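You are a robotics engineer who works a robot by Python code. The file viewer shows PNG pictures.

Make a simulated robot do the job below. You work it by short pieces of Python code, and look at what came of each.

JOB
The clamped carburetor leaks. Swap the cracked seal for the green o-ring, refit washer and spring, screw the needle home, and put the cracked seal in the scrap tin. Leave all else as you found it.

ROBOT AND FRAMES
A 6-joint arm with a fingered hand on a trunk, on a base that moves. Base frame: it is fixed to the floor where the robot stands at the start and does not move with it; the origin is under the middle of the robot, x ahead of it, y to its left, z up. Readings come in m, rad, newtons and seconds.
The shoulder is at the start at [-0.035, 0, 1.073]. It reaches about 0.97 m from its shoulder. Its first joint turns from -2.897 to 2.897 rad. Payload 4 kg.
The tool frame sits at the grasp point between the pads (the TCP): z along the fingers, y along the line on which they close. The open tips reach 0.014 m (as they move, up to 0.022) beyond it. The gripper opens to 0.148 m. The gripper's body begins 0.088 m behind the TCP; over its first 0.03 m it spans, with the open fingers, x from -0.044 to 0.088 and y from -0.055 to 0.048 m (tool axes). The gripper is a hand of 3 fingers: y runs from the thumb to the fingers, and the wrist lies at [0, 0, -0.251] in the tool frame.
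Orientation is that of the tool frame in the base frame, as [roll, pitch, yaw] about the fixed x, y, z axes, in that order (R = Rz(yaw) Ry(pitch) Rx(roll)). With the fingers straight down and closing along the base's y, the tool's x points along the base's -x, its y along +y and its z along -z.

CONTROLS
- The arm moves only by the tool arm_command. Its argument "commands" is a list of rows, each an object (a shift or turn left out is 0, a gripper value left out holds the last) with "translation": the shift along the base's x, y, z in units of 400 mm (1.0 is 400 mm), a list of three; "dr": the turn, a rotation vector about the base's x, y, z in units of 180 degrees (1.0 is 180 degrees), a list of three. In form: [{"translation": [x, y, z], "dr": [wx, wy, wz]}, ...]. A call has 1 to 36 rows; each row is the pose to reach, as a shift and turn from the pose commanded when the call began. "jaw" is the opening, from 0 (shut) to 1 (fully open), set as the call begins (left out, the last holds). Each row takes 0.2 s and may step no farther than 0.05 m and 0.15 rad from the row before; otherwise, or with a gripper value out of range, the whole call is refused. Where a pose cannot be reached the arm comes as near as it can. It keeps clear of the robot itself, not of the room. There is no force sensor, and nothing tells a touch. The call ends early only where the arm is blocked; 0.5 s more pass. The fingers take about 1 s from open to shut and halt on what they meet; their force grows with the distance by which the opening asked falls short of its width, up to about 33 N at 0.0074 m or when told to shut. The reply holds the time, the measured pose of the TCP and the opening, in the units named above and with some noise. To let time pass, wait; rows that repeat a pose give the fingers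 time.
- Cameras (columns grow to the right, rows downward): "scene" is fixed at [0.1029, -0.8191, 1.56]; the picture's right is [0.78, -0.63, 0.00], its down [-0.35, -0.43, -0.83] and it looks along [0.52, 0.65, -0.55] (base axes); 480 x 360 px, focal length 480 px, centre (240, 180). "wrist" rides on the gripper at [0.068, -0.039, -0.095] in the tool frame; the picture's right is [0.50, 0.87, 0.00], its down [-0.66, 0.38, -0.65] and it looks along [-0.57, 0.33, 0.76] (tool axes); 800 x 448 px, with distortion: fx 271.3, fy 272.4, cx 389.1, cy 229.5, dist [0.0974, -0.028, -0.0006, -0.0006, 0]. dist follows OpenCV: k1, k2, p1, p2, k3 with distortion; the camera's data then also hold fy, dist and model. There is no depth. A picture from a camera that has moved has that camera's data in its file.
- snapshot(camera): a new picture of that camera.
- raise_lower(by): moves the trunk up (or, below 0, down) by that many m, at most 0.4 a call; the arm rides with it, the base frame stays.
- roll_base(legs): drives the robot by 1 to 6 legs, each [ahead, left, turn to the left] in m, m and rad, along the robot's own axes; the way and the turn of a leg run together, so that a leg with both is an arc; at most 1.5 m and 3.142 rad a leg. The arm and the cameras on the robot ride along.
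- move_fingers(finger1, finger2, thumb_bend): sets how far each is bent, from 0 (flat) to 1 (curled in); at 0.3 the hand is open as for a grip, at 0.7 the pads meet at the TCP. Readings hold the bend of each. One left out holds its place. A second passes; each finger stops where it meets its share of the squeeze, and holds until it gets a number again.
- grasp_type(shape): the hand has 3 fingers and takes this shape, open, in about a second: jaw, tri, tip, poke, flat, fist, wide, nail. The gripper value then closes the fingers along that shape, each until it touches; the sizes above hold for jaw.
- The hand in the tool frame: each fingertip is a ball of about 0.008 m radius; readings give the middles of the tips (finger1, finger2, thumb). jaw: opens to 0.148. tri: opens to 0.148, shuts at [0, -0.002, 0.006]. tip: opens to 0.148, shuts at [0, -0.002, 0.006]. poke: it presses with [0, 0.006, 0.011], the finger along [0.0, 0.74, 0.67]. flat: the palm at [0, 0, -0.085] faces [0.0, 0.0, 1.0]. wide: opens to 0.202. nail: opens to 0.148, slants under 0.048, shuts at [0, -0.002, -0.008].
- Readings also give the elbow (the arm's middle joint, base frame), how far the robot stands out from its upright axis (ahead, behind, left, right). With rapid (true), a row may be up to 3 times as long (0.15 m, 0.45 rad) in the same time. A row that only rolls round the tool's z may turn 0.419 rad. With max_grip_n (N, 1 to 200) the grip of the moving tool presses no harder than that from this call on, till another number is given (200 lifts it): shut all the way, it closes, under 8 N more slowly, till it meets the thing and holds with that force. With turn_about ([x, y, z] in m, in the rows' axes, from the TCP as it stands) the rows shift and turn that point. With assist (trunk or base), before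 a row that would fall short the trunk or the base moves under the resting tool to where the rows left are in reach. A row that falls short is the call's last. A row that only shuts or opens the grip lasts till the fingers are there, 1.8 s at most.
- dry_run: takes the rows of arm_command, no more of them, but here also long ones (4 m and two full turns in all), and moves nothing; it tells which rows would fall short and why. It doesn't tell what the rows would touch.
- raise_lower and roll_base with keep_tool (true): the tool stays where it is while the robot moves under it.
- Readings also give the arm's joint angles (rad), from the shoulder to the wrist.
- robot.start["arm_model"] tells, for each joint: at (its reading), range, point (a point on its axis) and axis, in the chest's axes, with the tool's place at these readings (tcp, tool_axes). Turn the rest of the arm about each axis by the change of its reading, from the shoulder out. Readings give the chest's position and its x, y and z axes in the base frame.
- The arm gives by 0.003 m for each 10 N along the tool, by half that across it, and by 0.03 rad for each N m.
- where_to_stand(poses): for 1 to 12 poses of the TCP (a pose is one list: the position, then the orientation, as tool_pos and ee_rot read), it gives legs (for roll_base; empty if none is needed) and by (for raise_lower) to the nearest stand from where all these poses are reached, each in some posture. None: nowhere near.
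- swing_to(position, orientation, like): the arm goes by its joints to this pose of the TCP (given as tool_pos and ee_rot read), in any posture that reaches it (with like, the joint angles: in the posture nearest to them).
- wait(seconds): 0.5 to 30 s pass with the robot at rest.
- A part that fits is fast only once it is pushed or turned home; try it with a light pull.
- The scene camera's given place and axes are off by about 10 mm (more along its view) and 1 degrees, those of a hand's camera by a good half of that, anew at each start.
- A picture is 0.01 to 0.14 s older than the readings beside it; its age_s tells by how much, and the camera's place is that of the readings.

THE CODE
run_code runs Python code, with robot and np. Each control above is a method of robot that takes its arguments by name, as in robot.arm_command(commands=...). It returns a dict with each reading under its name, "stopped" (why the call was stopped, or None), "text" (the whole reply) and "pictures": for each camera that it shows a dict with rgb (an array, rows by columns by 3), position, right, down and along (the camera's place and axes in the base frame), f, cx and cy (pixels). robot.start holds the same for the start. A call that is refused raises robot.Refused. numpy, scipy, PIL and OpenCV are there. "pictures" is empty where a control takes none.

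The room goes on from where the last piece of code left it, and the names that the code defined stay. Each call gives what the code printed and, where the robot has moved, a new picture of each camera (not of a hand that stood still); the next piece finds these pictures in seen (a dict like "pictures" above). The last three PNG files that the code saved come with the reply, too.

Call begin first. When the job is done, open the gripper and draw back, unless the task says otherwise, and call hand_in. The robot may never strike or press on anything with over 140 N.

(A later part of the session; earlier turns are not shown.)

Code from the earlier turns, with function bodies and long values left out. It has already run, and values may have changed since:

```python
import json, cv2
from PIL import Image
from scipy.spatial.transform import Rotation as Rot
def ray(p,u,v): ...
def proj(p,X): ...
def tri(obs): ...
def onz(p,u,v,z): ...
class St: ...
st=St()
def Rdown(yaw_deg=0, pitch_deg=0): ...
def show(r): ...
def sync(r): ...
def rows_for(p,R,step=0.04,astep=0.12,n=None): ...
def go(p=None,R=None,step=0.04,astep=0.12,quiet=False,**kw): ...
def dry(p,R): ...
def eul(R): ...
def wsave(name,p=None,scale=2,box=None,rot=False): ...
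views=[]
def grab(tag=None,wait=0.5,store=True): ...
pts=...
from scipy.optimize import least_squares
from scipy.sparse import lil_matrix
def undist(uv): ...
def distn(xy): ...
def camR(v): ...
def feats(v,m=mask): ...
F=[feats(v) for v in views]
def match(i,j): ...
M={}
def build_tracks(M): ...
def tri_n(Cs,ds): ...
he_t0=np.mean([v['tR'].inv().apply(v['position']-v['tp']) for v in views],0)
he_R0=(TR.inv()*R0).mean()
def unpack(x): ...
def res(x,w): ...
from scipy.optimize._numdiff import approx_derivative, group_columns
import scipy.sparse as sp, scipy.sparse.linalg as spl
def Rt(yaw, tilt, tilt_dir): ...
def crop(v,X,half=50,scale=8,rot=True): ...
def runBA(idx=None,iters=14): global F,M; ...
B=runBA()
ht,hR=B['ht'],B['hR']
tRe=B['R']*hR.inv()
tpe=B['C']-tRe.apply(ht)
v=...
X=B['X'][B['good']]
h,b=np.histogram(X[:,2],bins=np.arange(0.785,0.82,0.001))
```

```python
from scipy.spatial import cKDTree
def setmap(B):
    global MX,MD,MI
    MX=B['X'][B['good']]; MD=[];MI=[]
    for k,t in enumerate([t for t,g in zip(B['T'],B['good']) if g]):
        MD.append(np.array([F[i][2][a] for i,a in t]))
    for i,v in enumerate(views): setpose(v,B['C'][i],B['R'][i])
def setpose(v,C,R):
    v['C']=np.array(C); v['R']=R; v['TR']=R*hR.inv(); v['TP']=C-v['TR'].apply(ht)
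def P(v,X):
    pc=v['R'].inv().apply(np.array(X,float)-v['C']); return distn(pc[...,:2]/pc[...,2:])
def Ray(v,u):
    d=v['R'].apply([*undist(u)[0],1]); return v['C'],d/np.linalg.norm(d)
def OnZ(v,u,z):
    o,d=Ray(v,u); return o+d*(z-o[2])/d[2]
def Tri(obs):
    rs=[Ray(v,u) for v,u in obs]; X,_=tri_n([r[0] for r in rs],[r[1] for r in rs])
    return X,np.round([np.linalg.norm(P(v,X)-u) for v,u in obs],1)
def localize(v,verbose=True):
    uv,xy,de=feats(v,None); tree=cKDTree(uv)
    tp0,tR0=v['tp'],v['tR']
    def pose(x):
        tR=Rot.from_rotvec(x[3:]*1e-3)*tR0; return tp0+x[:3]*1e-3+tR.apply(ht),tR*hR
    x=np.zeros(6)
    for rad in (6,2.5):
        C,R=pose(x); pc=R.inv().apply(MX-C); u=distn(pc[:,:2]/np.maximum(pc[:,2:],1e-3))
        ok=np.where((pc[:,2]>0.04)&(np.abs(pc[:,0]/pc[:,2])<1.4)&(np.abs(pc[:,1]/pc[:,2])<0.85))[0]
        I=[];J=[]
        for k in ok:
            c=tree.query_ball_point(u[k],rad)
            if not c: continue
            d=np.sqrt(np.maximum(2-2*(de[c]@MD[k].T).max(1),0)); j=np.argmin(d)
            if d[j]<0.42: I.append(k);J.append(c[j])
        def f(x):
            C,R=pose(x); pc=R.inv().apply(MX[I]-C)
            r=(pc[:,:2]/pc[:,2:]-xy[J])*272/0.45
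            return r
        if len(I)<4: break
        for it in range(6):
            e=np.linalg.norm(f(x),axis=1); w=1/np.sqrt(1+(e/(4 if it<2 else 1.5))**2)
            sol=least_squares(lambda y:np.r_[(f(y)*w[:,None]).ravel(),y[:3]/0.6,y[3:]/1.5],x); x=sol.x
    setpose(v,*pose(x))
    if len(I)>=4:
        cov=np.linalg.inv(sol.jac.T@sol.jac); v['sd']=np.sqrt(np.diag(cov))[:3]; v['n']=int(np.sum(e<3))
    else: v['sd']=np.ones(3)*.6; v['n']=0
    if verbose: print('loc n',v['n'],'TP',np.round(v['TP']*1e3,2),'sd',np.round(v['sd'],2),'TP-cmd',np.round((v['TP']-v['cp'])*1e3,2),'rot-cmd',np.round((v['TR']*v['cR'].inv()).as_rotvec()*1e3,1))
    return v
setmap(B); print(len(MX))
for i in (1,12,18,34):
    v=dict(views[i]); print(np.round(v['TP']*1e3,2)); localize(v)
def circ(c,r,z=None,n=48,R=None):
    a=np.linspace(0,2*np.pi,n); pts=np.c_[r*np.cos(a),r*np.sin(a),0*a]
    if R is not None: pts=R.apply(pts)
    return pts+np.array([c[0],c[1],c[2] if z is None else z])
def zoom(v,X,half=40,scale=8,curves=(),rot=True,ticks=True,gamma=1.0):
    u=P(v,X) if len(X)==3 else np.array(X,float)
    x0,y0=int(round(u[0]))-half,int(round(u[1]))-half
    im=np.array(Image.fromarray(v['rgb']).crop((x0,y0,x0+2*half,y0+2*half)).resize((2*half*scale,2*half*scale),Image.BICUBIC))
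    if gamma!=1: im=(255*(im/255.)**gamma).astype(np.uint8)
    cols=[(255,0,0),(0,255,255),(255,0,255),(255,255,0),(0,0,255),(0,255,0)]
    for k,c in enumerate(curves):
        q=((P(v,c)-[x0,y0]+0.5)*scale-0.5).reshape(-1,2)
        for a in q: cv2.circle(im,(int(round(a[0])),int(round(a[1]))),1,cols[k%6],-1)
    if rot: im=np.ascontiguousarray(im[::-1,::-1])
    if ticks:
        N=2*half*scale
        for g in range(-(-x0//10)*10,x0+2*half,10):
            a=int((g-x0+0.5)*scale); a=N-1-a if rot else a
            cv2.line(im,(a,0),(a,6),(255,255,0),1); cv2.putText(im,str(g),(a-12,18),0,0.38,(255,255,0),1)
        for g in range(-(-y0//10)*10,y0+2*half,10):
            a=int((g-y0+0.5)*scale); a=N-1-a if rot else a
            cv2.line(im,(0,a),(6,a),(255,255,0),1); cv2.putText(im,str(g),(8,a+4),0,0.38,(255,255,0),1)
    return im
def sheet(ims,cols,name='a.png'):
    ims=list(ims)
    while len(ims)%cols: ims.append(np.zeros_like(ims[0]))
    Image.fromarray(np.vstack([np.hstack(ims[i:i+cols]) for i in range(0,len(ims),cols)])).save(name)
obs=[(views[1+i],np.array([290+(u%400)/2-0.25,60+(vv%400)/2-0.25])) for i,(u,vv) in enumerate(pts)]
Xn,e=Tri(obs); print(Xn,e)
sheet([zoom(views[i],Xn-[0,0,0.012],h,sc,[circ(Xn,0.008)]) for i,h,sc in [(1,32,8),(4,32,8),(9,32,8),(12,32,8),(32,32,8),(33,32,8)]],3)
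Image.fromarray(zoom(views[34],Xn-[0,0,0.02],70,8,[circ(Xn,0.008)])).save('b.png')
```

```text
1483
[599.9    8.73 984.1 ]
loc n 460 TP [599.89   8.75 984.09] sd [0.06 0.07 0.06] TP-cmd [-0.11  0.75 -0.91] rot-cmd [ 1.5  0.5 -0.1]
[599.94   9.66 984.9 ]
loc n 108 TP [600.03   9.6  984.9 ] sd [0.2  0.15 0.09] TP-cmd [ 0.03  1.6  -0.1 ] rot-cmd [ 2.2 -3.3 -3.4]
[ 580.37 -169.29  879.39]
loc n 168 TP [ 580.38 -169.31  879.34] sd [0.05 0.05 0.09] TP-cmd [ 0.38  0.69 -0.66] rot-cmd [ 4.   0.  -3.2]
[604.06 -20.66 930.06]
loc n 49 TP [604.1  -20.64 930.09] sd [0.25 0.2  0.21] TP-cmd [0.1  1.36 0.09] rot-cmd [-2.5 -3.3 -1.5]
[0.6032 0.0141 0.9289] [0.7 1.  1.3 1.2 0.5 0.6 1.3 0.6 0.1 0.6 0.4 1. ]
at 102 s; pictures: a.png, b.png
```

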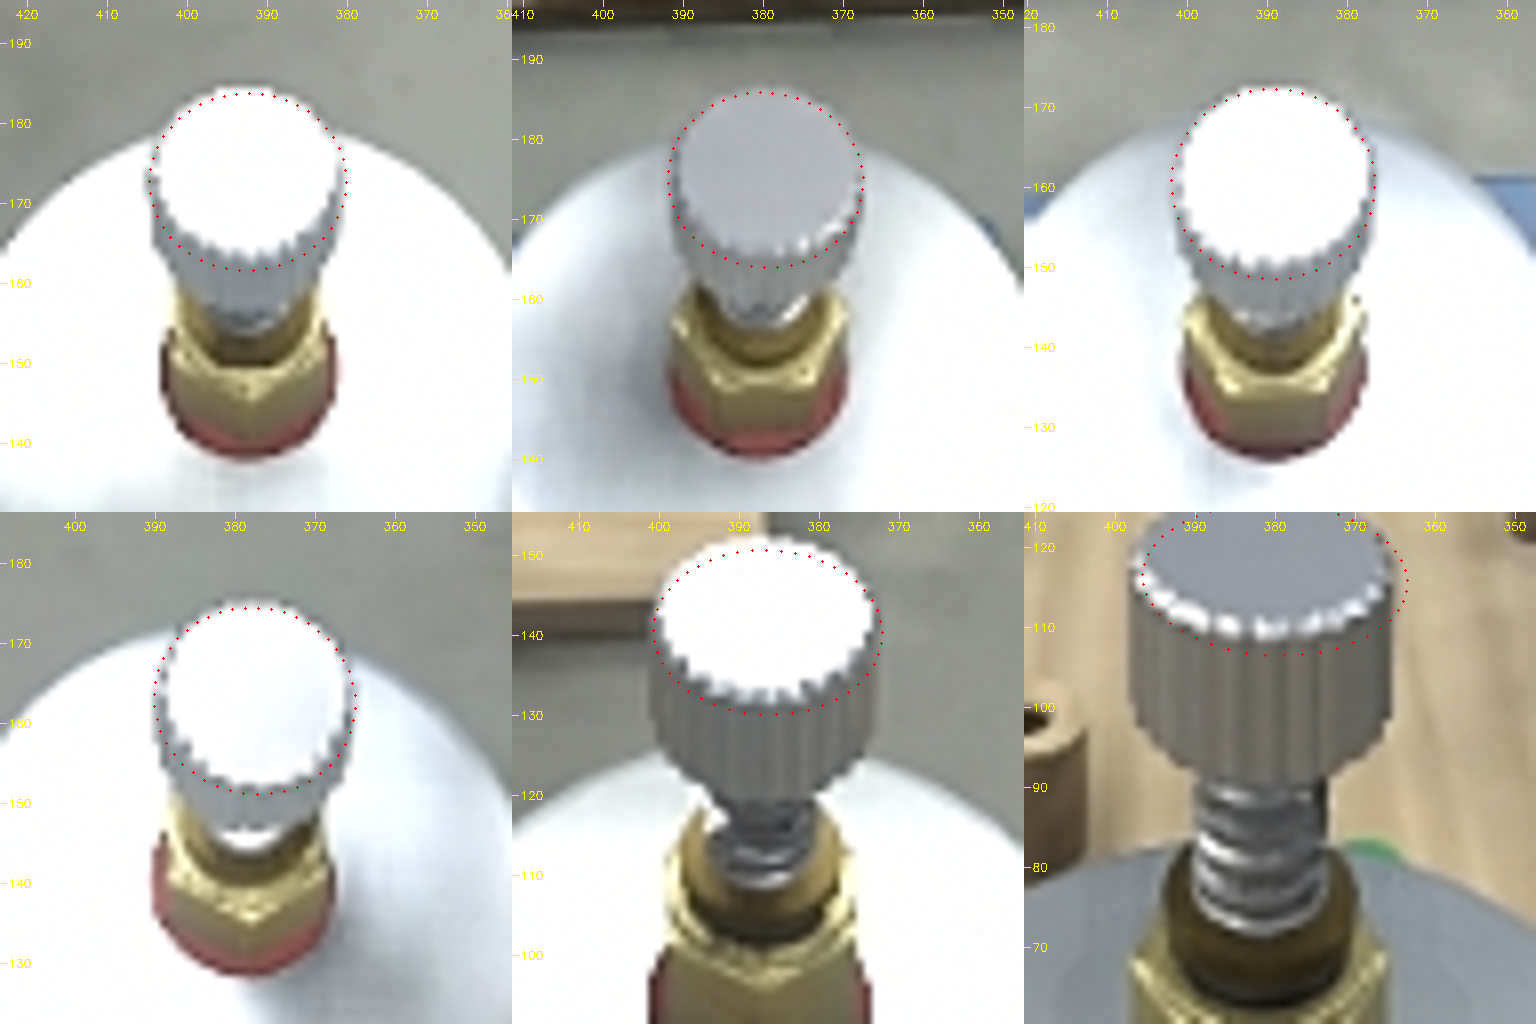

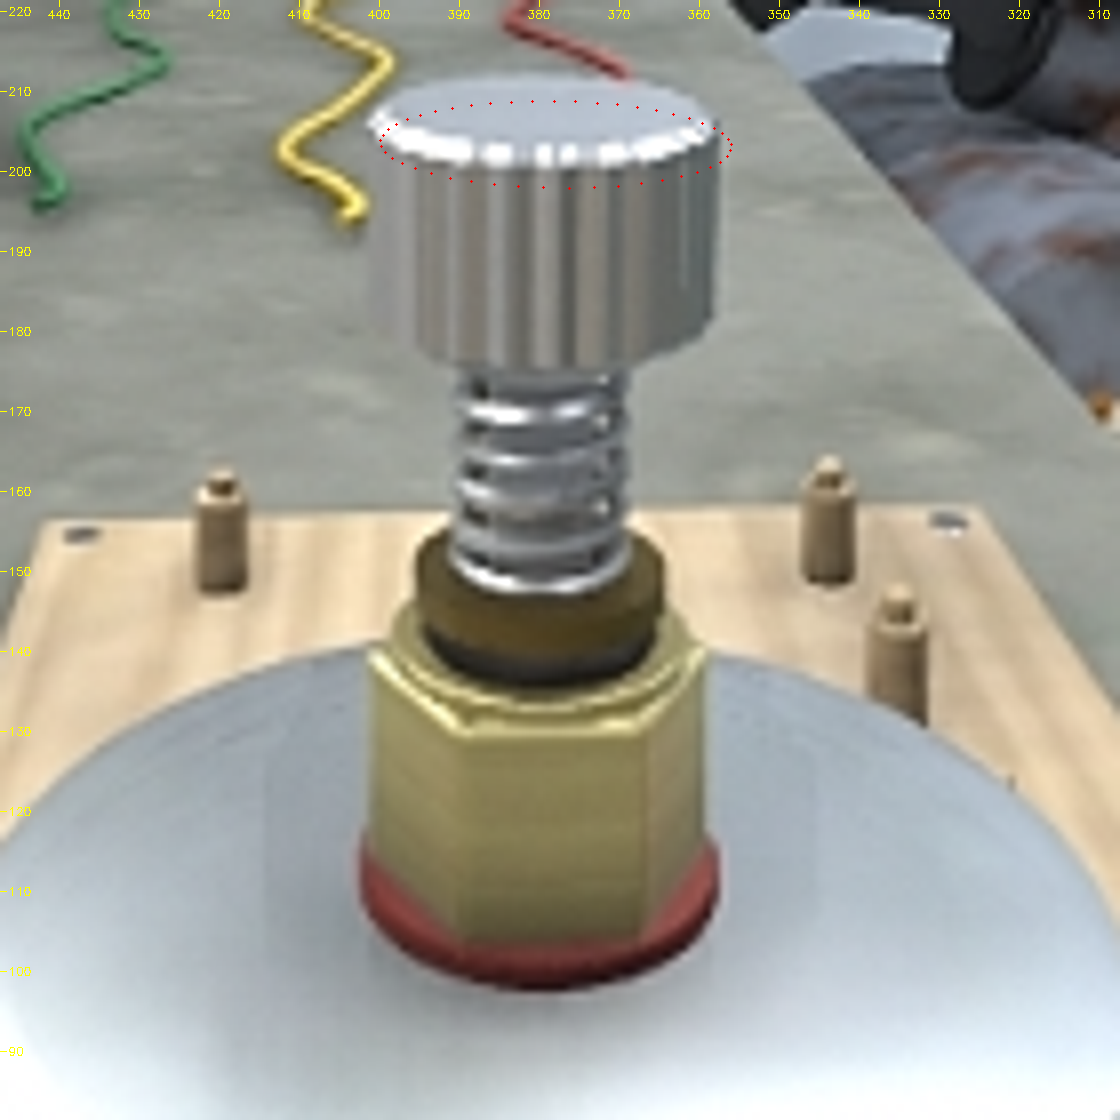

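```python
obs2=obs+[(views[32],np.array([387.2,142.2])),(views[33],np.array([382.0,117.0])),(views[34],np.array([379.6,206.7]))]*2
Xn,e=Tri(obs2); print(Xn,e)
A=Xn[:2].copy()
v=views[34]
def zfront(v,u,A,r):
    o,d=Ray(v,u); h=np.linalg.norm(A-o[:2])-r; return o[2]+d[2]*h/np.linalg.norm(d[:2])
def rad(v,u,A):
    o,d=Ray(v,u); dd=d[:2]/np.linalg.norm(d[:2]); w=A-o[:2]; return w[0]*dd[1]-w[1]*dd[0]
for nme,(a,b,vv) in {'head':(357.4,401.7,200),'spring':(368.5,391.3,152),'washer':(364.3,395.7,149),'seal':(365.3,394.6,143),'red':(357.3,402.6,112)}.items():
    print(nme,rad(v,(a,vv),A),rad(v,(b,vv),A))
for nme,vv,r in [('headtop',200.3,.008),('headbot',175.5,.008),('springbot',147.6,.0043),('washtop',144.8,.006),('washbot',139.5,.006),('sealbot',135.5,.005),('nuttop',132.8,.0072),('hexbot',103.3,.0075),('redbot',97.5,.0092)]:
    print(nme,zfront(v,(379.5,vv),A,r))
# board
vb=views[19]
zb=0.8087
for nme,u in {'oring':(464,126.5),'bush':(477,196),'p1':(448,65),'p2':(377,116),'p3':(322,153),'p4':(397,244)}.items():
    print(nme,OnZ(views[18],u,zb if nme=='oring' else 0.824))
```

```text
[0.6034 0.0141 0.9293] [0.2 1.4 1.8 1.2 0.7 0.9 0.8 0.9 0.5 0.4 0.3 1.  0.7 1.5 2.  0.7 1.5 2. ]
head -0.007729738001238576 0.008456196644993419
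spring -0.003920279586752473 0.0046143170514481
washer -0.00549294777212774 0.006262950985349552
seal -0.005148106505372121 0.0058492044874387614
red -0.008266648391030059 0.008873492120549178
headtop 0.9297347102429897
headbot 0.9211025271135439
springbot 0.9094449665547947
washtop 0.909224960526964
washbot 0.9072781058005575
sealbot 0.9052819256646631
nuttop 0.9054495731918464
hexbot 0.8948186282024593
redbot 0.893832904973374
oring [ 0.5879 -0.1156  0.8087]
bush [ 0.6308 -0.1245  0.824 ]
p1 [ 0.5483 -0.1134  0.824 ]
p2 [ 0.5509 -0.1565  0.824 ]
p3 [ 0.5527 -0.1973  0.824 ]
p4 [ 0.6436 -0.1945  0.824 ]
at 102 s; pictures: none, as the robot has not moved
```

```python
go((0.604,0.005,1.0),Rt(-120,40,-90),quiet=True)
go((0.60,-0.12,1.0),Rt(-120,25,-90),quiet=True)
go((0.59,-0.19,0.96),Rt(-120,25,-90),quiet=True)
dry((0.59,-0.19,0.85),Rt(-120,25,-90))
go((0.59,-0.19,0.86),Rt(-120,25,-90)); v1=localize(grab('bside'))
go((0.59,-0.19,0.92),Rdown(-90),quiet=True)
go((0.60,-0.16,0.90),Rt(-30,15,0),quiet=True)
go((0.60,-0.16,0.85),Rt(-30,15,0)); v2=localize(grab('bside'))
Image.fromarray(v1['rgb'][::-1,::-1]).resize((1600,896),Image.BICUBIC).save('a.png')
Image.fromarray(v2['rgb'][::-1,::-1]).resize((1600,896),Image.BICUBIC).save('b.png')
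```

```text
every row is in reach
fingertips at the last pose, as now bent (base frame): [[0.685, -0.135, 0.837], [0.59, -0.285, 0.907], [0.496, -0.134, 0.838]]
t 107.0 pos [0.5895, -0.1873, 0.8592] rot [2.91, 0.376, 1.001] w 0.2009 stop None q [0.009, 0.503, 0.0, 1.836, -0.674, 0.747, 1.038]
loc n 49 TP [ 590.07 -188.08  859.64] sd [0.08 0.11 0.15] TP-cmd [ 0.07  1.92 -0.36] rot-cmd [-0.2 -1.7  0.1]
t 111.9 pos [0.6, -0.1599, 0.8485] rot [3.01, 0.226, 2.604] w 0.2009 stop None q [0.187, 0.414, 0.0, 2.005, 0.258, 0.309, -1.471]
loc n 100 TP [ 600.52 -159.47  848.97] sd [0.08 0.08 0.11] TP-cmd [ 0.52  0.53 -1.03] rot-cmd [-0.4  1.6 -0.1]
at 112 s; pictures: scene, wrist, a.png, b.png
```

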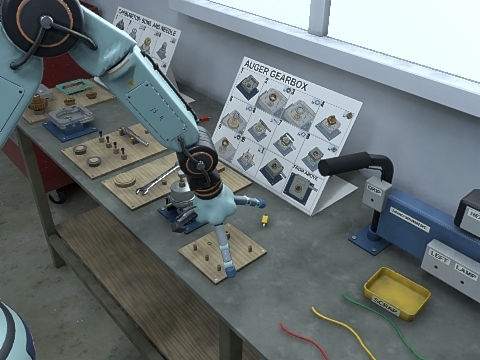

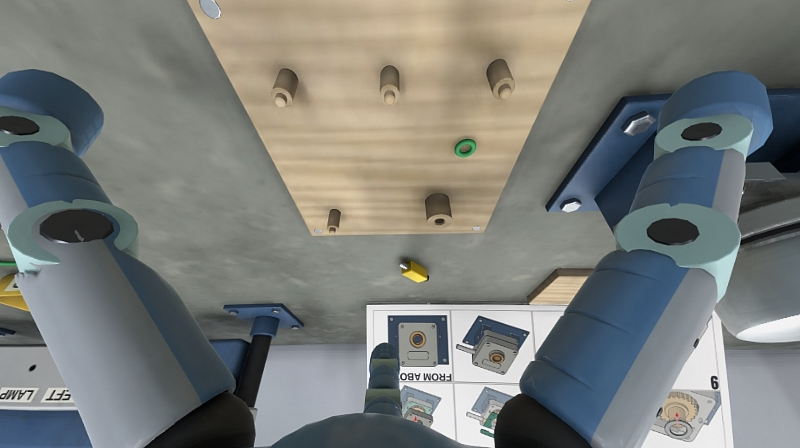

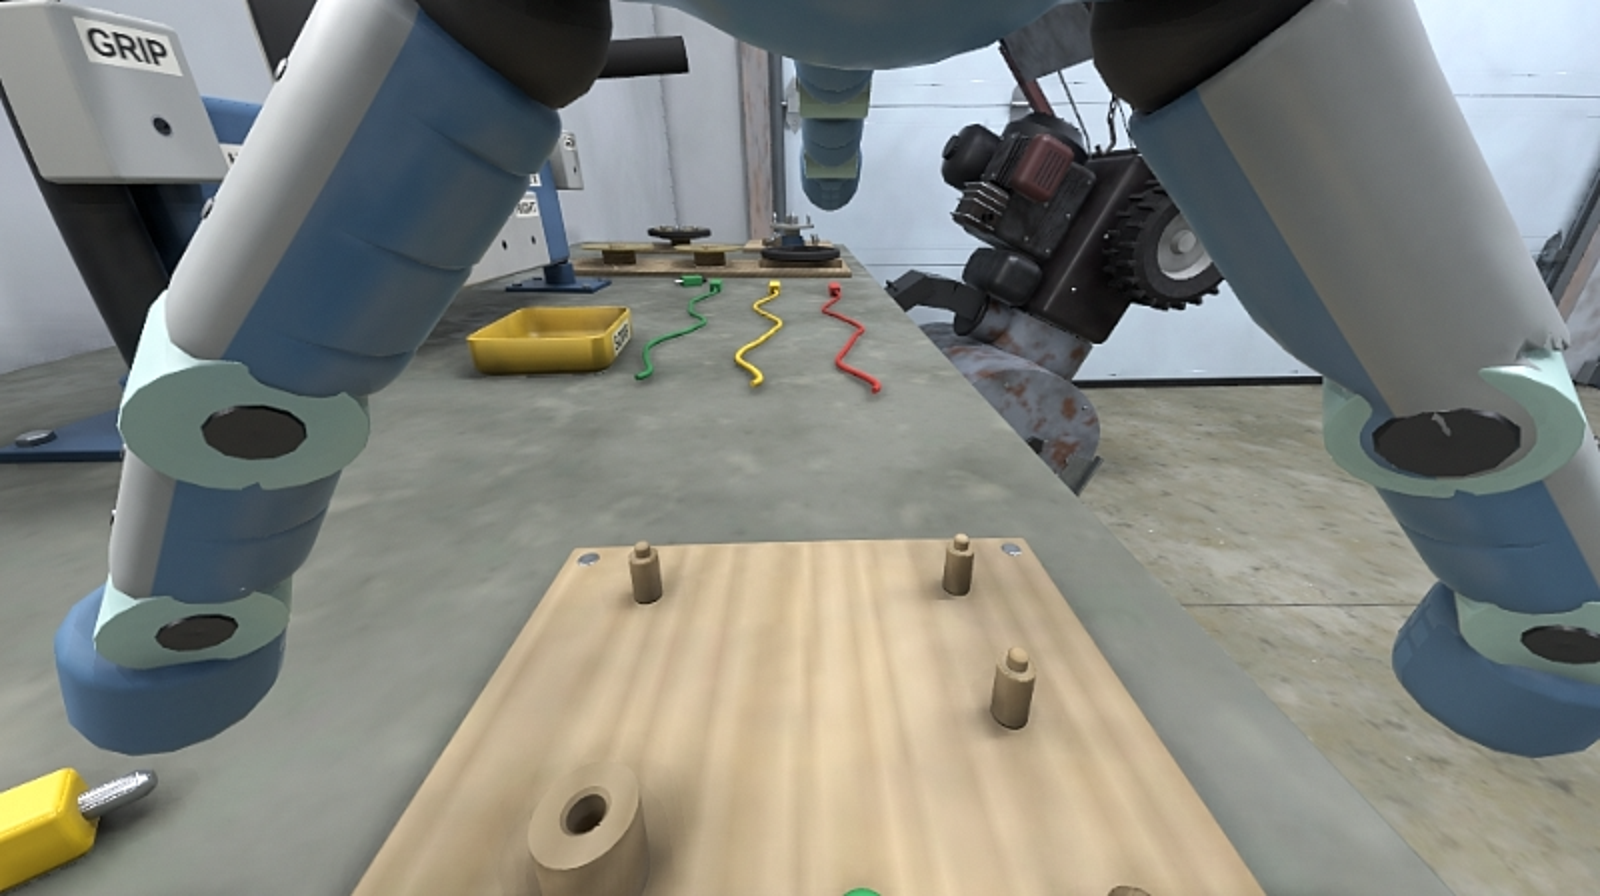

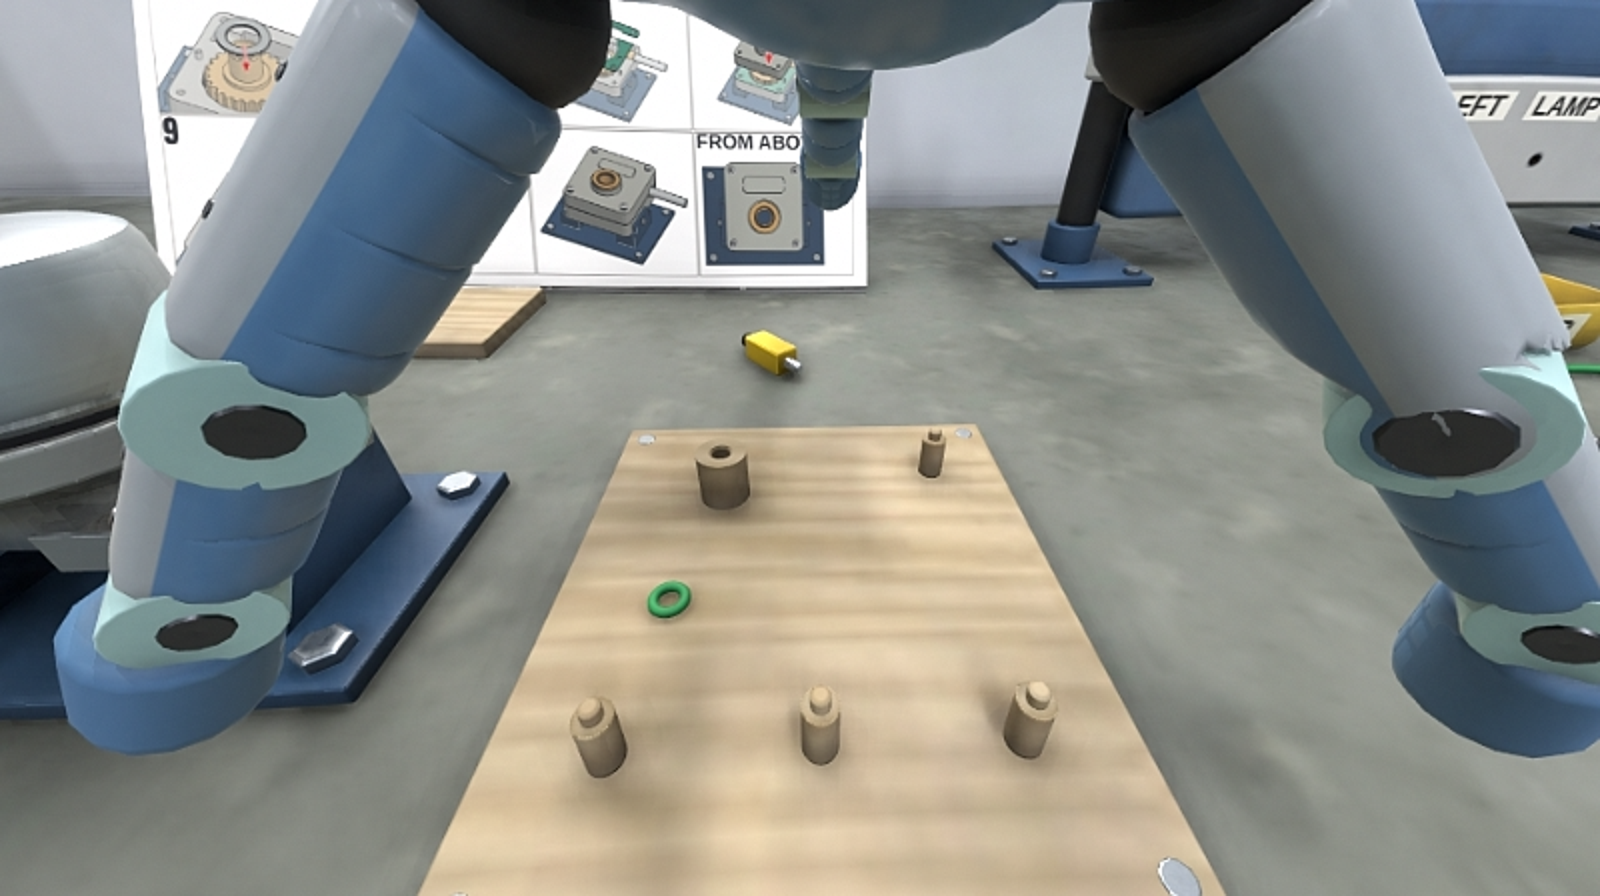

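```python
go((0.59,-0.16,0.93),Rdown(-30),quiet=True)
B=runBA(); ht,hR=B['ht'],B['hR']; setmap(B); print(ht)
def rp(x,y): return np.array([(1599-x+0.5)/2-0.5,(895-y+0.5)/2-0.5])
G={}
G['bush'],e=Tri([(v1,rp(587,810)),(v2,rp(721,452))]); print(G['bush'],e)
G['p2'],e=Tri([(v1,rp(1017,655)),(v2,rp(820,696))]); print(G['p2'],e)
G['p3'],e=Tri([(v1,rp(961,539)),(v2,rp(1038,691))]); print(G['p3'],e)
G['p4'],e=Tri([(v1,rp(642,547)),(v2,rp(935,433))]); print(G['p4'],e)
G['p1']=OnZ(v2,rp(589,707),G['p2'][2]); print(G['p1'])
G['or'],e=Tri([(views[18],np.array([462,126.5])),(v2,rp(669,599)),(views[16],np.array([395,538-448])),(views[14],np.array([334,106]))]); print(G['or'],e)
def pegc(c): return [circ(c,0.002,n=16),circ(c,0.004,c[2]-0.004,n=24),circ(c,0.004,0.8085,n=24)]
ims=[]
for k in ('p1','p2','p3'):
    for v in (v2,views[19],views[16]):
        ims.append(zoom(v,G[k]-[0,0,0.006],25,7,pegc(G[k])))
    ims.append(zoom(v1,G[k]-[0,0,0.006],25,7,pegc(G[k])))
sheet(ims,4)
c=G['bush']
sheet([zoom(v,c-[0,0,0.005],25,7,[circ(c,0.003,n=16),circ(c,0.008,n=24),circ(c,0.008,0.8085,n=24)]) for v in (v1,v2,views[15],views[17])]+[zoom(v,G['or'],25,7,[circ(G['or'],0.003,n=16),circ(G['or'],0.0055,n=24)]) for v in (v2,views[15],views[17],views[20])],4,'b.png')
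```

```text
median px 0.27090862835103063 inl 0.8887399463806971 he [ 8.091  -1.1772 -7.5358 -0.2986  0.0846 -0.6128] sd [0.131 0.123 0.369 0.032 0.055 0.055]
[ 0.0757 -0.04   -0.1026]
[ 0.6297 -0.1251  0.826 ] [0.1 0.1]
[ 0.5512 -0.1565  0.8259] [0.3 0.3]
[ 0.553  -0.1981  0.826 ] [0.2 0.3]
[ 0.6428 -0.1946  0.8253] [0.5 0.4]
[ 0.5494 -0.1135  0.8259]
[ 0.5865 -0.1169  0.8102] [0.4 0.2 0.7 0.2]
at 113 s; pictures: scene, wrist, a.png, b.png
```

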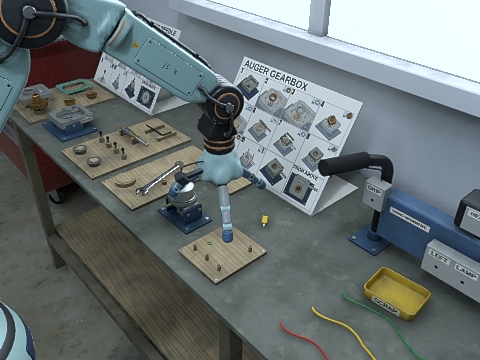

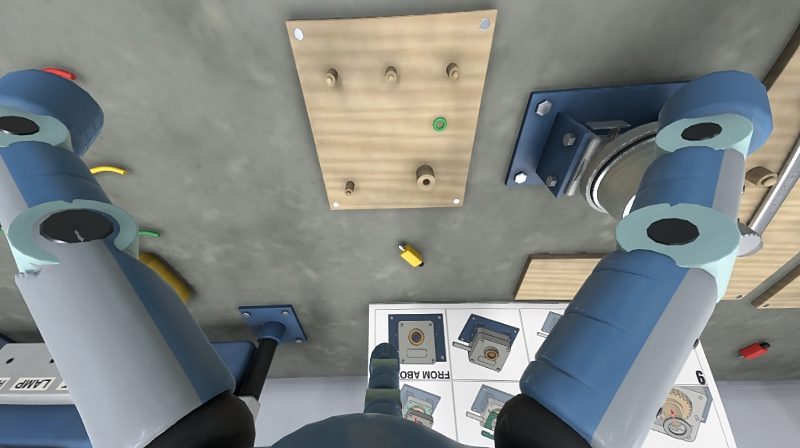

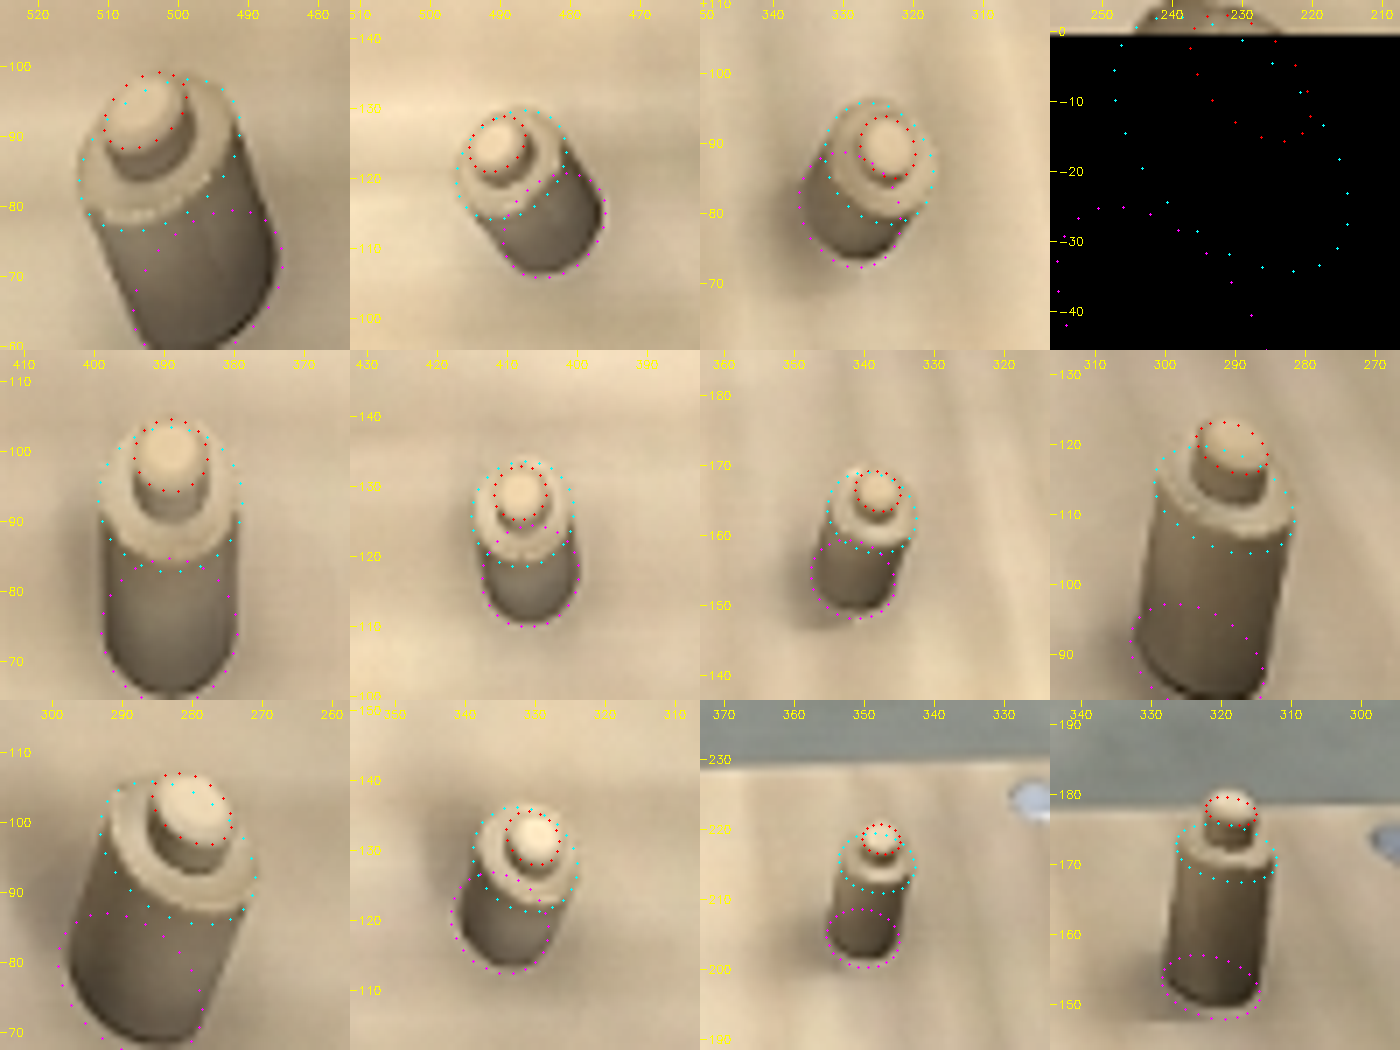

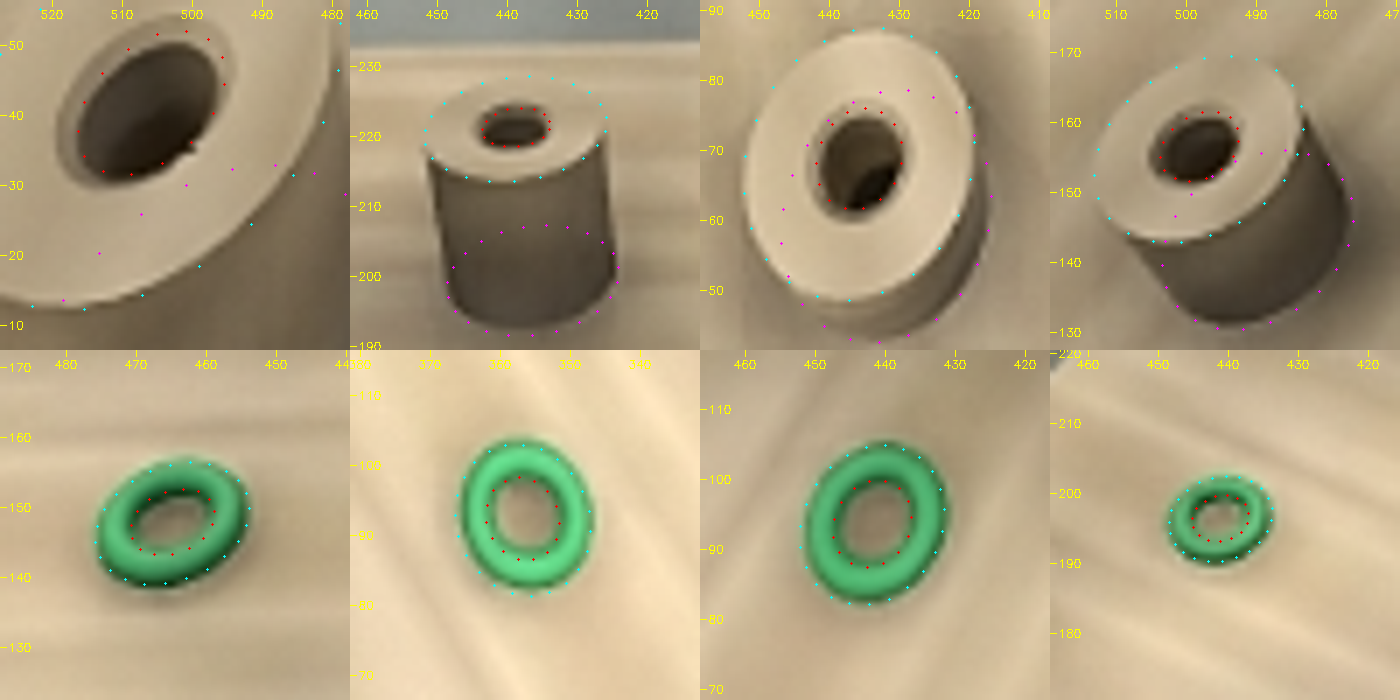

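```python
def jaw(w,f=None,n=1):
    kw={} if f is None else {'max_grip_n':f}
    r=robot.arm_command(commands=[{'translation':[0,0,0],'dr':[0,0,0]}]*n,jaw=float(np.clip(w/0.148,0,1)),**kw); st.last=r
    if r['stopped']: print('STOP',r['stopped'])
    return r
go((0.58,-0.19,0.90),Rdown(-30),quiet=True)
ims=[]
for sh in ('jaw','tip','nail'):
    r=robot.grasp_type(shape=sh); print(r['text'].split('\n')[0:1],r['shape'],r['grip_width'],r['fingertips'],r['tool_pos'])
    for w in (0.05,0.03,0.02,0.012,0.0):
        r=jaw(w); r=robot.wait(seconds=0.5); print(sh,w,r['grip_width'],r['bend'],r['fingertips'],r['tool_pos'])
        if w in(0.03,0.012,0.0):
            q=robot.snapshot(camera='wrist')['pictures']['wrist']['rgb']; ims.append(cv2.resize(q[130:360,260:520],None,fx=2,fy=2,interpolation=cv2.INTER_CUBIC)[::-1,::-1])
sheet(ims,3)
```

```text
['t: 115.0'] jaw 0.148 [[0.072, 0.0408, 0.0059], [-0.0722, 0.0415, 0.0059], [0.0001, -0.0807, 0.0062]] [0.5802, -0.1894, 0.8985]
jaw 0.05 0.0499 [0.57, 0.57, 0.57] [[0.028, 0.0157, 0.0054], [-0.028, 0.0161, 0.0066], [0.0005, -0.0337, 0.0067]] [0.5802, -0.1894, 0.8986]
jaw 0.03 0.031 [0.62, 0.62, 0.62] [[0.0186, 0.0112, 0.0059], [-0.0199, 0.0117, 0.005], [0.0001, -0.0233, 0.006]] [0.5802, -0.1894, 0.8986]
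jaw 0.02 0.0201 [0.65, 0.65, 0.65] [[0.0163, 0.0085, 0.0054], [-0.0162, 0.0098, 0.006], [0.0, -0.0182, 0.0066]] [0.5802, -0.1894, 0.8986]
jaw 0.012 0.011 [0.67, 0.67, 0.67] [[0.0125, 0.0074, 0.0059], [-0.0125, 0.0068, 0.0063], [0.0004, -0.014, 0.0058]] [0.5802, -0.1894, 0.8986]
jaw 0.0 0.0 [0.71, 0.71, 0.7] [[0.0045, 0.0036, 0.0057], [-0.0048, 0.0029, 0.006], [0.0004, -0.0047, 0.005]] [0.5802, -0.1894, 0.8986]
['t: 125.3'] tip 0.141 [[0.0675, 0.0375, 0.0074], [-0.0655, 0.0383, 0.0075], [0.0001, -0.0763, 0.008]] [0.5802, -0.1894, 0.8986]
tip 0.05 0.0487 [0.57, 0.57, 0.57] [[0.0277, 0.0156, 0.0063], [-0.0294, 0.0162, 0.0062], [0.0001, -0.0328, 0.0059]] [0.5802, -0.1894, 0.8986]
tip 0.03 0.0302 [0.62, 0.62, 0.62] [[0.0206, 0.013, 0.0051], [-0.0199, 0.011, 0.0059], [0.0003, -0.0233, 0.0053]] [0.5802, -0.1894, 0.8986]
tip 0.02 0.0195 [0.65, 0.65, 0.65] [[0.0151, 0.0093, 0.0059], [-0.0152, 0.0099, 0.0062], [-0.0002, -0.0182, 0.0059]] [0.5802, -0.1894, 0.8986]
tip 0.012 0.0125 [0.67, 0.67, 0.66] [[0.0113, 0.0074, 0.0057], [-0.0119, 0.0076, 0.0062], [-0.0005, -0.0139, 0.0059]] [0.5802, -0.1894, 0.8986]
tip 0.0 0.0001 [0.71, 0.71, 0.7] [[0.0055, 0.0034, 0.0052], [-0.0058, 0.0029, 0.0067], [0.0001, -0.0052, 0.0054]] [0.5802, -0.1894, 0.8986]
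['t: 134.9'] nail 0.1404 [[0.0632, 0.036, 0.0092], [-0.0629, 0.0368, 0.0098], [0.0002, -0.0761, 0.0079]] [0.5802, -0.1894, 0.8986]
nail 0.05 0.0503 [0.6, 0.6, 0.48] [[0.0278, 0.0162, -0.007], [-0.0286, 0.0165, -0.0066], [-0.0001, -0.0332, -0.0069]] [0.5802, -0.1894, 0.8986]
nail 0.03 0.0291 [0.67, 0.67, 0.55] [[0.0197, 0.0107, -0.0082], [-0.0196, 0.0122, -0.008], [-0.0007, -0.0222, -0.0077]] [0.5802, -0.1894, 0.8986]
nail 0.02 0.0197 [0.7, 0.7, 0.58] [[0.0145, 0.0084, -0.0082], [-0.0155, 0.0081, -0.0074], [0.0, -0.0183, -0.0076]] [0.5802, -0.1894, 0.8986]
nail 0.012 0.011 [0.72, 0.72, 0.6] [[0.0112, 0.008, -0.0082], [-0.0123, 0.0068, -0.0079], [-0.0005, -0.0135, -0.0083]] [0.5802, -0.1894, 0.8986]
nail 0.0 0.0 [0.75, 0.75, 0.83] [[0.0046, 0.0044, -0.0073], [-0.0041, 0.0036, -0.0072], [-0.0009, -0.0053, -0.0088]] [0.5802, -0.1894, 0.8986]
at 144 s; pictures: scene, wrist, a.png
```

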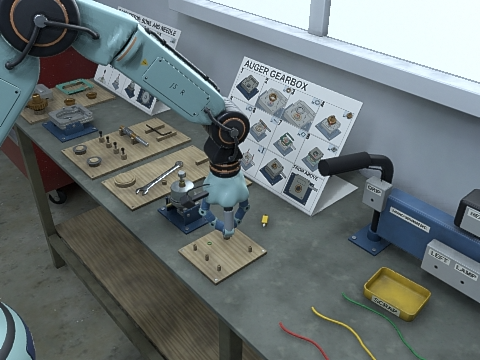

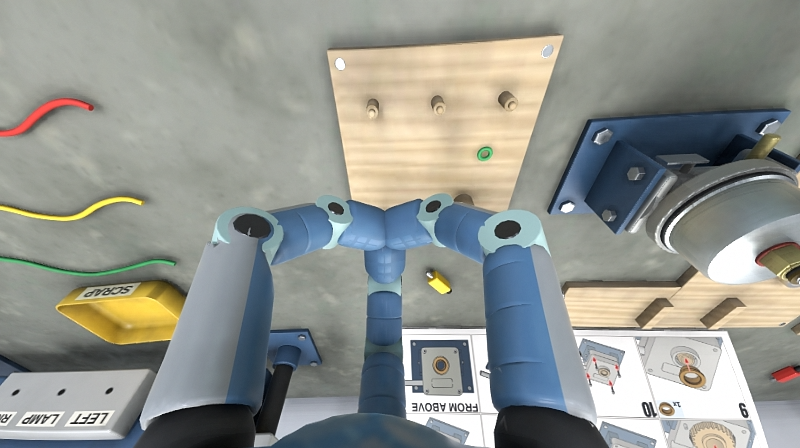

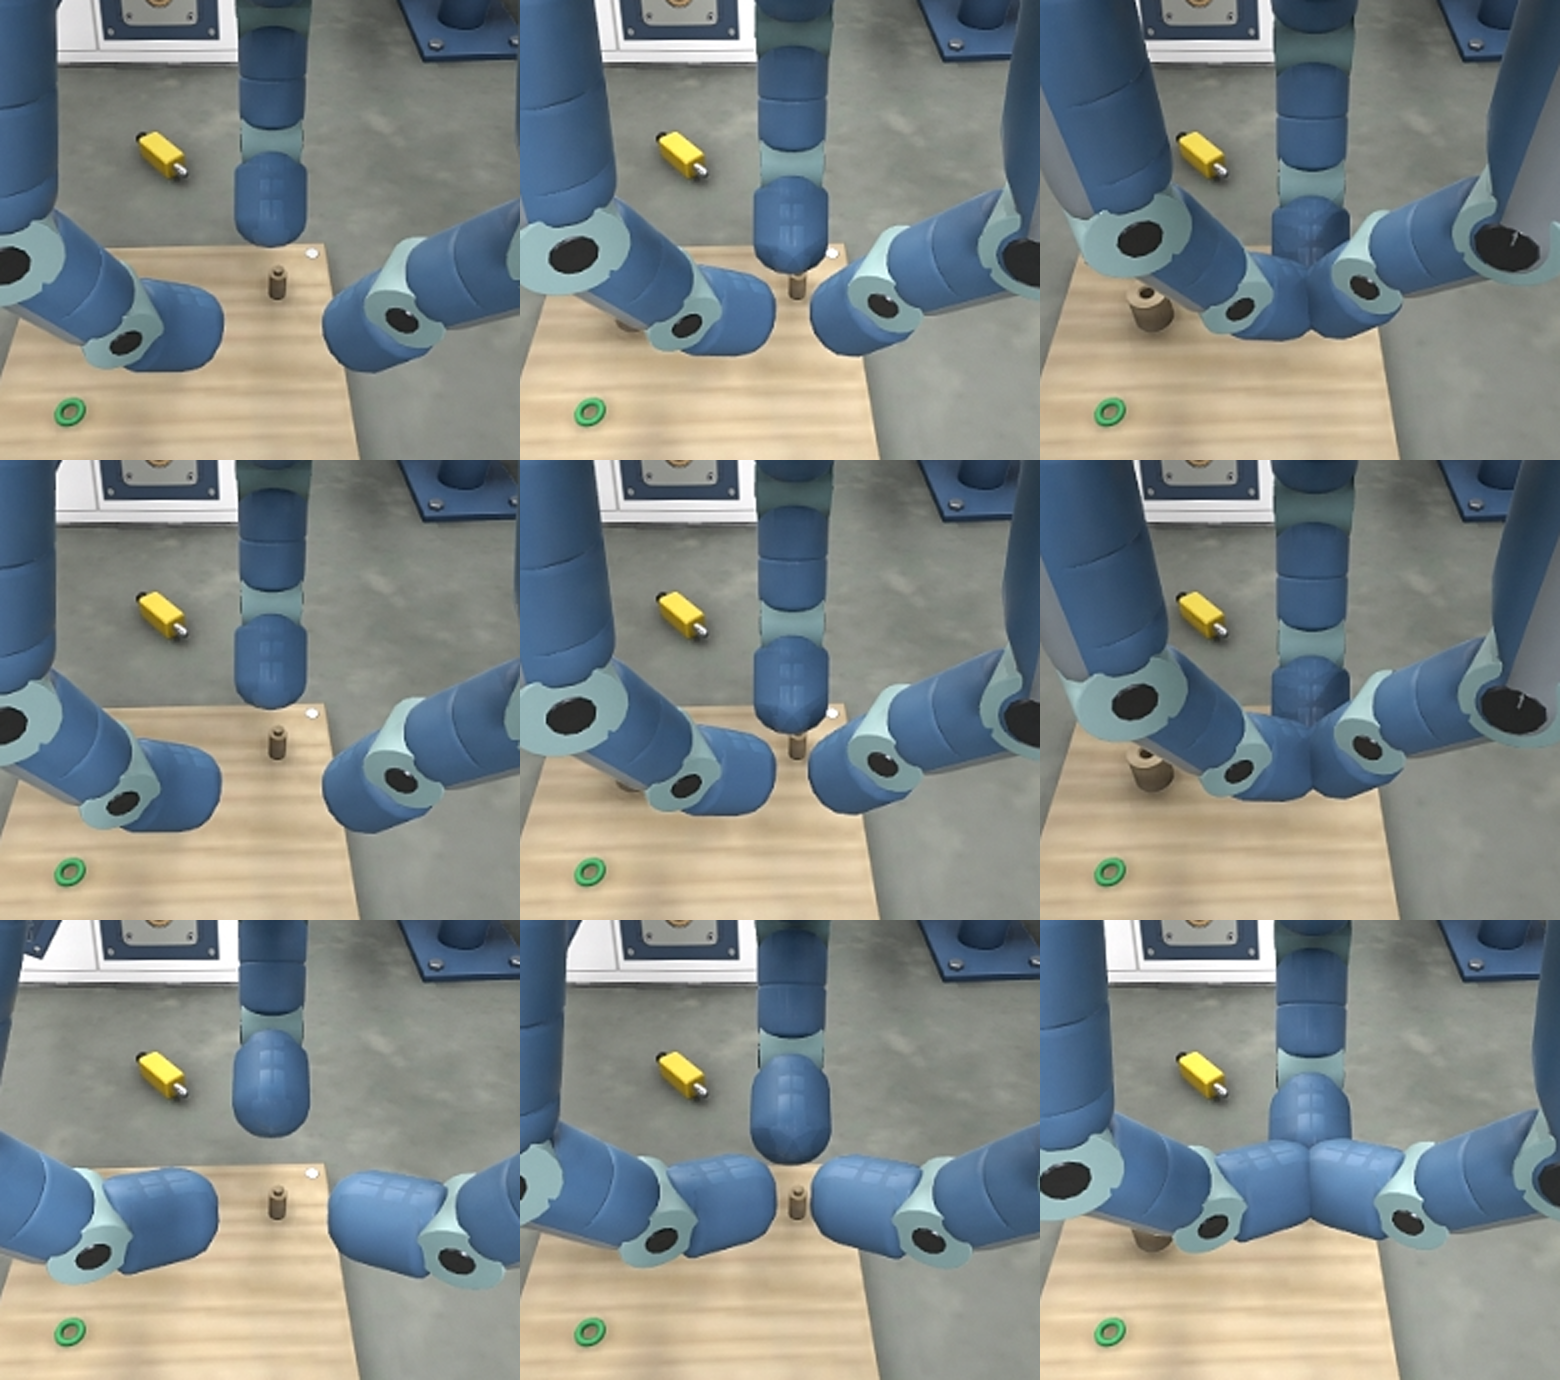

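```python
def T2W(v,X): return v['TP']+v['TR'].apply(X)
def ball(v,c,r=0.008,n=40):
    d=c-v['C']; L=np.linalg.norm(d); d/=L
    a=np.cross(d,[0,0,1.]);a/=np.linalg.norm(a);b=np.cross(d,a); t=np.linspace(0,2*np.pi,n)
    return c-d*r*r/L+r*np.sqrt(1-r*r/L/L)*(np.outer(np.cos(t),a)+np.outer(np.sin(t),b))
def idealtips(w,z):
    r=w/2+0.008; return np.array([[r*.866,r*.5,z],[-r*.866,r*.5,z],[0,-r,z]])
def look(tag=None,store=False,verbose=True): return localize(grab(tag,store=store),verbose)
jaw(0.016); va=look()
robot.grasp_type(shape='jaw'); jaw(0.016); vb=look()
sheet([zoom(v,T2W(v,[0,0,z]),60,6,[ball(v,T2W(v,t)) for t in idealtips(0.016,z)]+[T2W(v,circ([0,0,z],0.008))]) for v,z in ((va,-0.008),(vb,0.006))],2)
jaw(0.036)
go((0.58,-0.15,0.98),quiet=True)
A=np.array([0.6035,0.0140])
go((*A,0.97),Rdown(-200)); v=look()
```

```text
loc n 143 TP [ 580.52 -189.96  898.88] sd [0.06 0.07 0.09] TP-cmd [ 0.52  0.04 -1.12] rot-cmd [-3.7 -0.  -0.1]
loc n 161 TP [ 580.54 -190.    898.93] sd [0.05 0.07 0.08] TP-cmd [ 0.54 -0.   -1.07] rot-cmd [-3.4  0.3 -0.1]
t 157.5 pos [0.604, 0.0141, 0.9698] rot [3.14, 0.0, -0.351] w 0.0368 stop None q [-0.19, 0.332, 0.0, 1.669, -0.04, 0.976, 2.124]
loc n 90 TP [604.29  14.62 970.06] sd [0.19 0.15 0.11] TP-cmd [0.79 0.62 0.06] rot-cmd [ 0.8 -0.5 -1.5]
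at 158 s; pictures: scene, wrist, a.png
```

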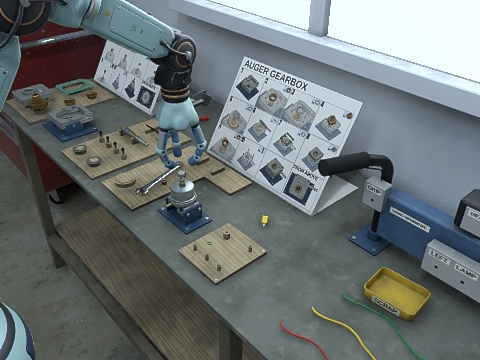

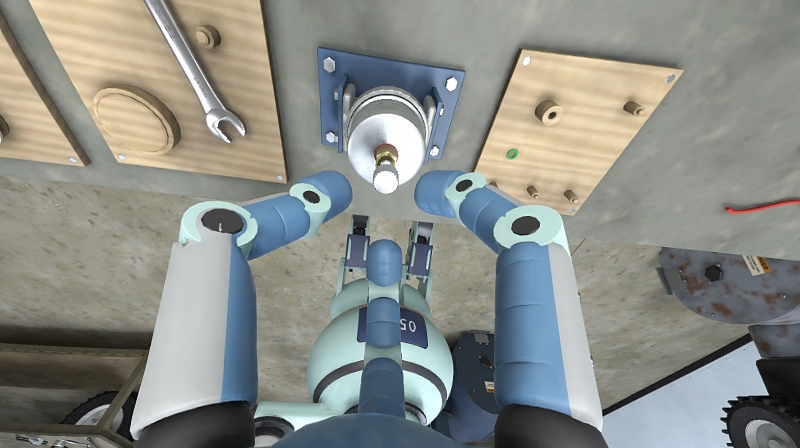

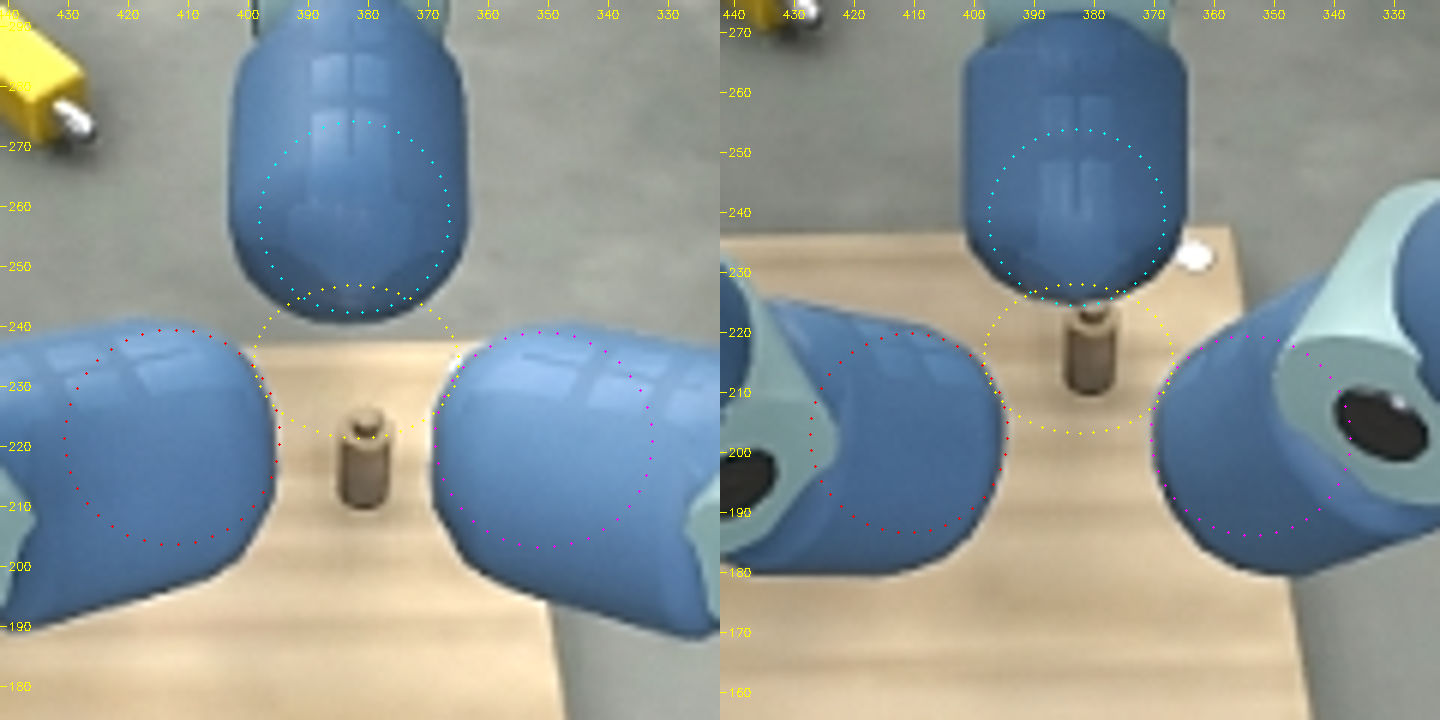

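```python
def servo(T,R=None,tol=0.00025,n=4,verbose=True,axes=(1,1,1)):
    T=np.array(T,float)
    for i in range(n+1):
        v=look(verbose=False); e=(T-v['TP'])*np.array(axes)
        if verbose: print('  err',np.round(e*1e3,2),'n',v['n'],'sd',np.round(v['sd'],2),'tilt',np.round(v['TR'].apply([0,0,1])[:2]*1e3,1))
        if np.abs(e).max()<tol or i==n: break
        go(st.p+np.clip(e,-0.003,0.003),quiet=True)
    return v
go((A[0]-0.0007,A[1]-0.0006,0.95),Rdown(-230),quiet=True)
v=servo((*A,0.95))
go(st.p-[0,0,0.0185],step=0.01,quiet=True)
v=servo((*A,0.9315))
def stack(A): return [circ(A,0.008,0.9298),circ(A,0.008,0.921)]
Image.fromarray(zoom(v,[*A,0.92],70,6,stack(A))).save('a.png')
print(st.last['text'])
```

```text
err [ 0.36 -0.69  0.54] n 70 sd [0.18 0.15 0.1 ] tilt [-1.1  0.3]
  err [-0.27  0.16  0.55] n 80 sd [0.18 0.15 0.09] tilt [-0.1  0.7]
  err [-0.43  0.03 -0.64] n 71 sd [0.18 0.15 0.09] tilt [-0.6  0.3]
  err [ 0.65 -0.18  0.13] n 67 sd [0.19 0.16 0.09] tilt [-1.9  0.6]
  err [ 0.66 -0.19  0.06] n 72 sd [0.18 0.16 0.09] tilt [-1.5  0.5]
  err [ 0.1  -0.49  0.35] n 55 sd [0.17 0.15 0.1 ] tilt [-1.2  1.6]
  err [-0.34  0.35 -0.14] n 60 sd [0.17 0.15 0.1 ] tilt [-0.6  1.3]
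  err [-0.33  0.38 -0.28] n 57 sd [0.17 0.16 0.1 ] tilt [-0.5  1.1]
  err [ 0.42 -0.04 -0.11] n 54 sd [0.17 0.16 0.1 ] tilt [-1.   2.1]
  err [ 0.37 -0.24 -0.12] n 60 sd [0.17 0.15 0.09] tilt [-1.1  1.5]
t: 168.6
tool_pos: [0.6036, 0.0133, 0.9315]
ee_rot: [3.141, 0.0, -0.871]
grip_width: 0.0368
shape: jaw
bend: [0.6, 0.6, 0.6]
fingertips: [[0.022, 0.0127, 0.006], [-0.022, 0.0127, 0.0064], [0.0002, -0.0255, 0.0065]]
joint angles: [-0.185, 0.382, 0.0, 1.709, -0.038, 0.887, 2.642]
elbow: [0.3161, -0.0461, 1.3706]
trunk travel left (down, up): [-0.225, 0.092]
robot x, y, heading: [0.1291, -0.0741, -0.004]
stands out: [0.58, 0.302, 0.357, 0.26]
chest position: [0.0629, -0.0741, 1.0777]
chest axes: [[0.9857, -0.0061, -0.1686], [0.0062, 1.0, 0.0], [0.1686, -0.001, 0.9857]]
at 169 s; pictures: scene, wrist, a.png
```

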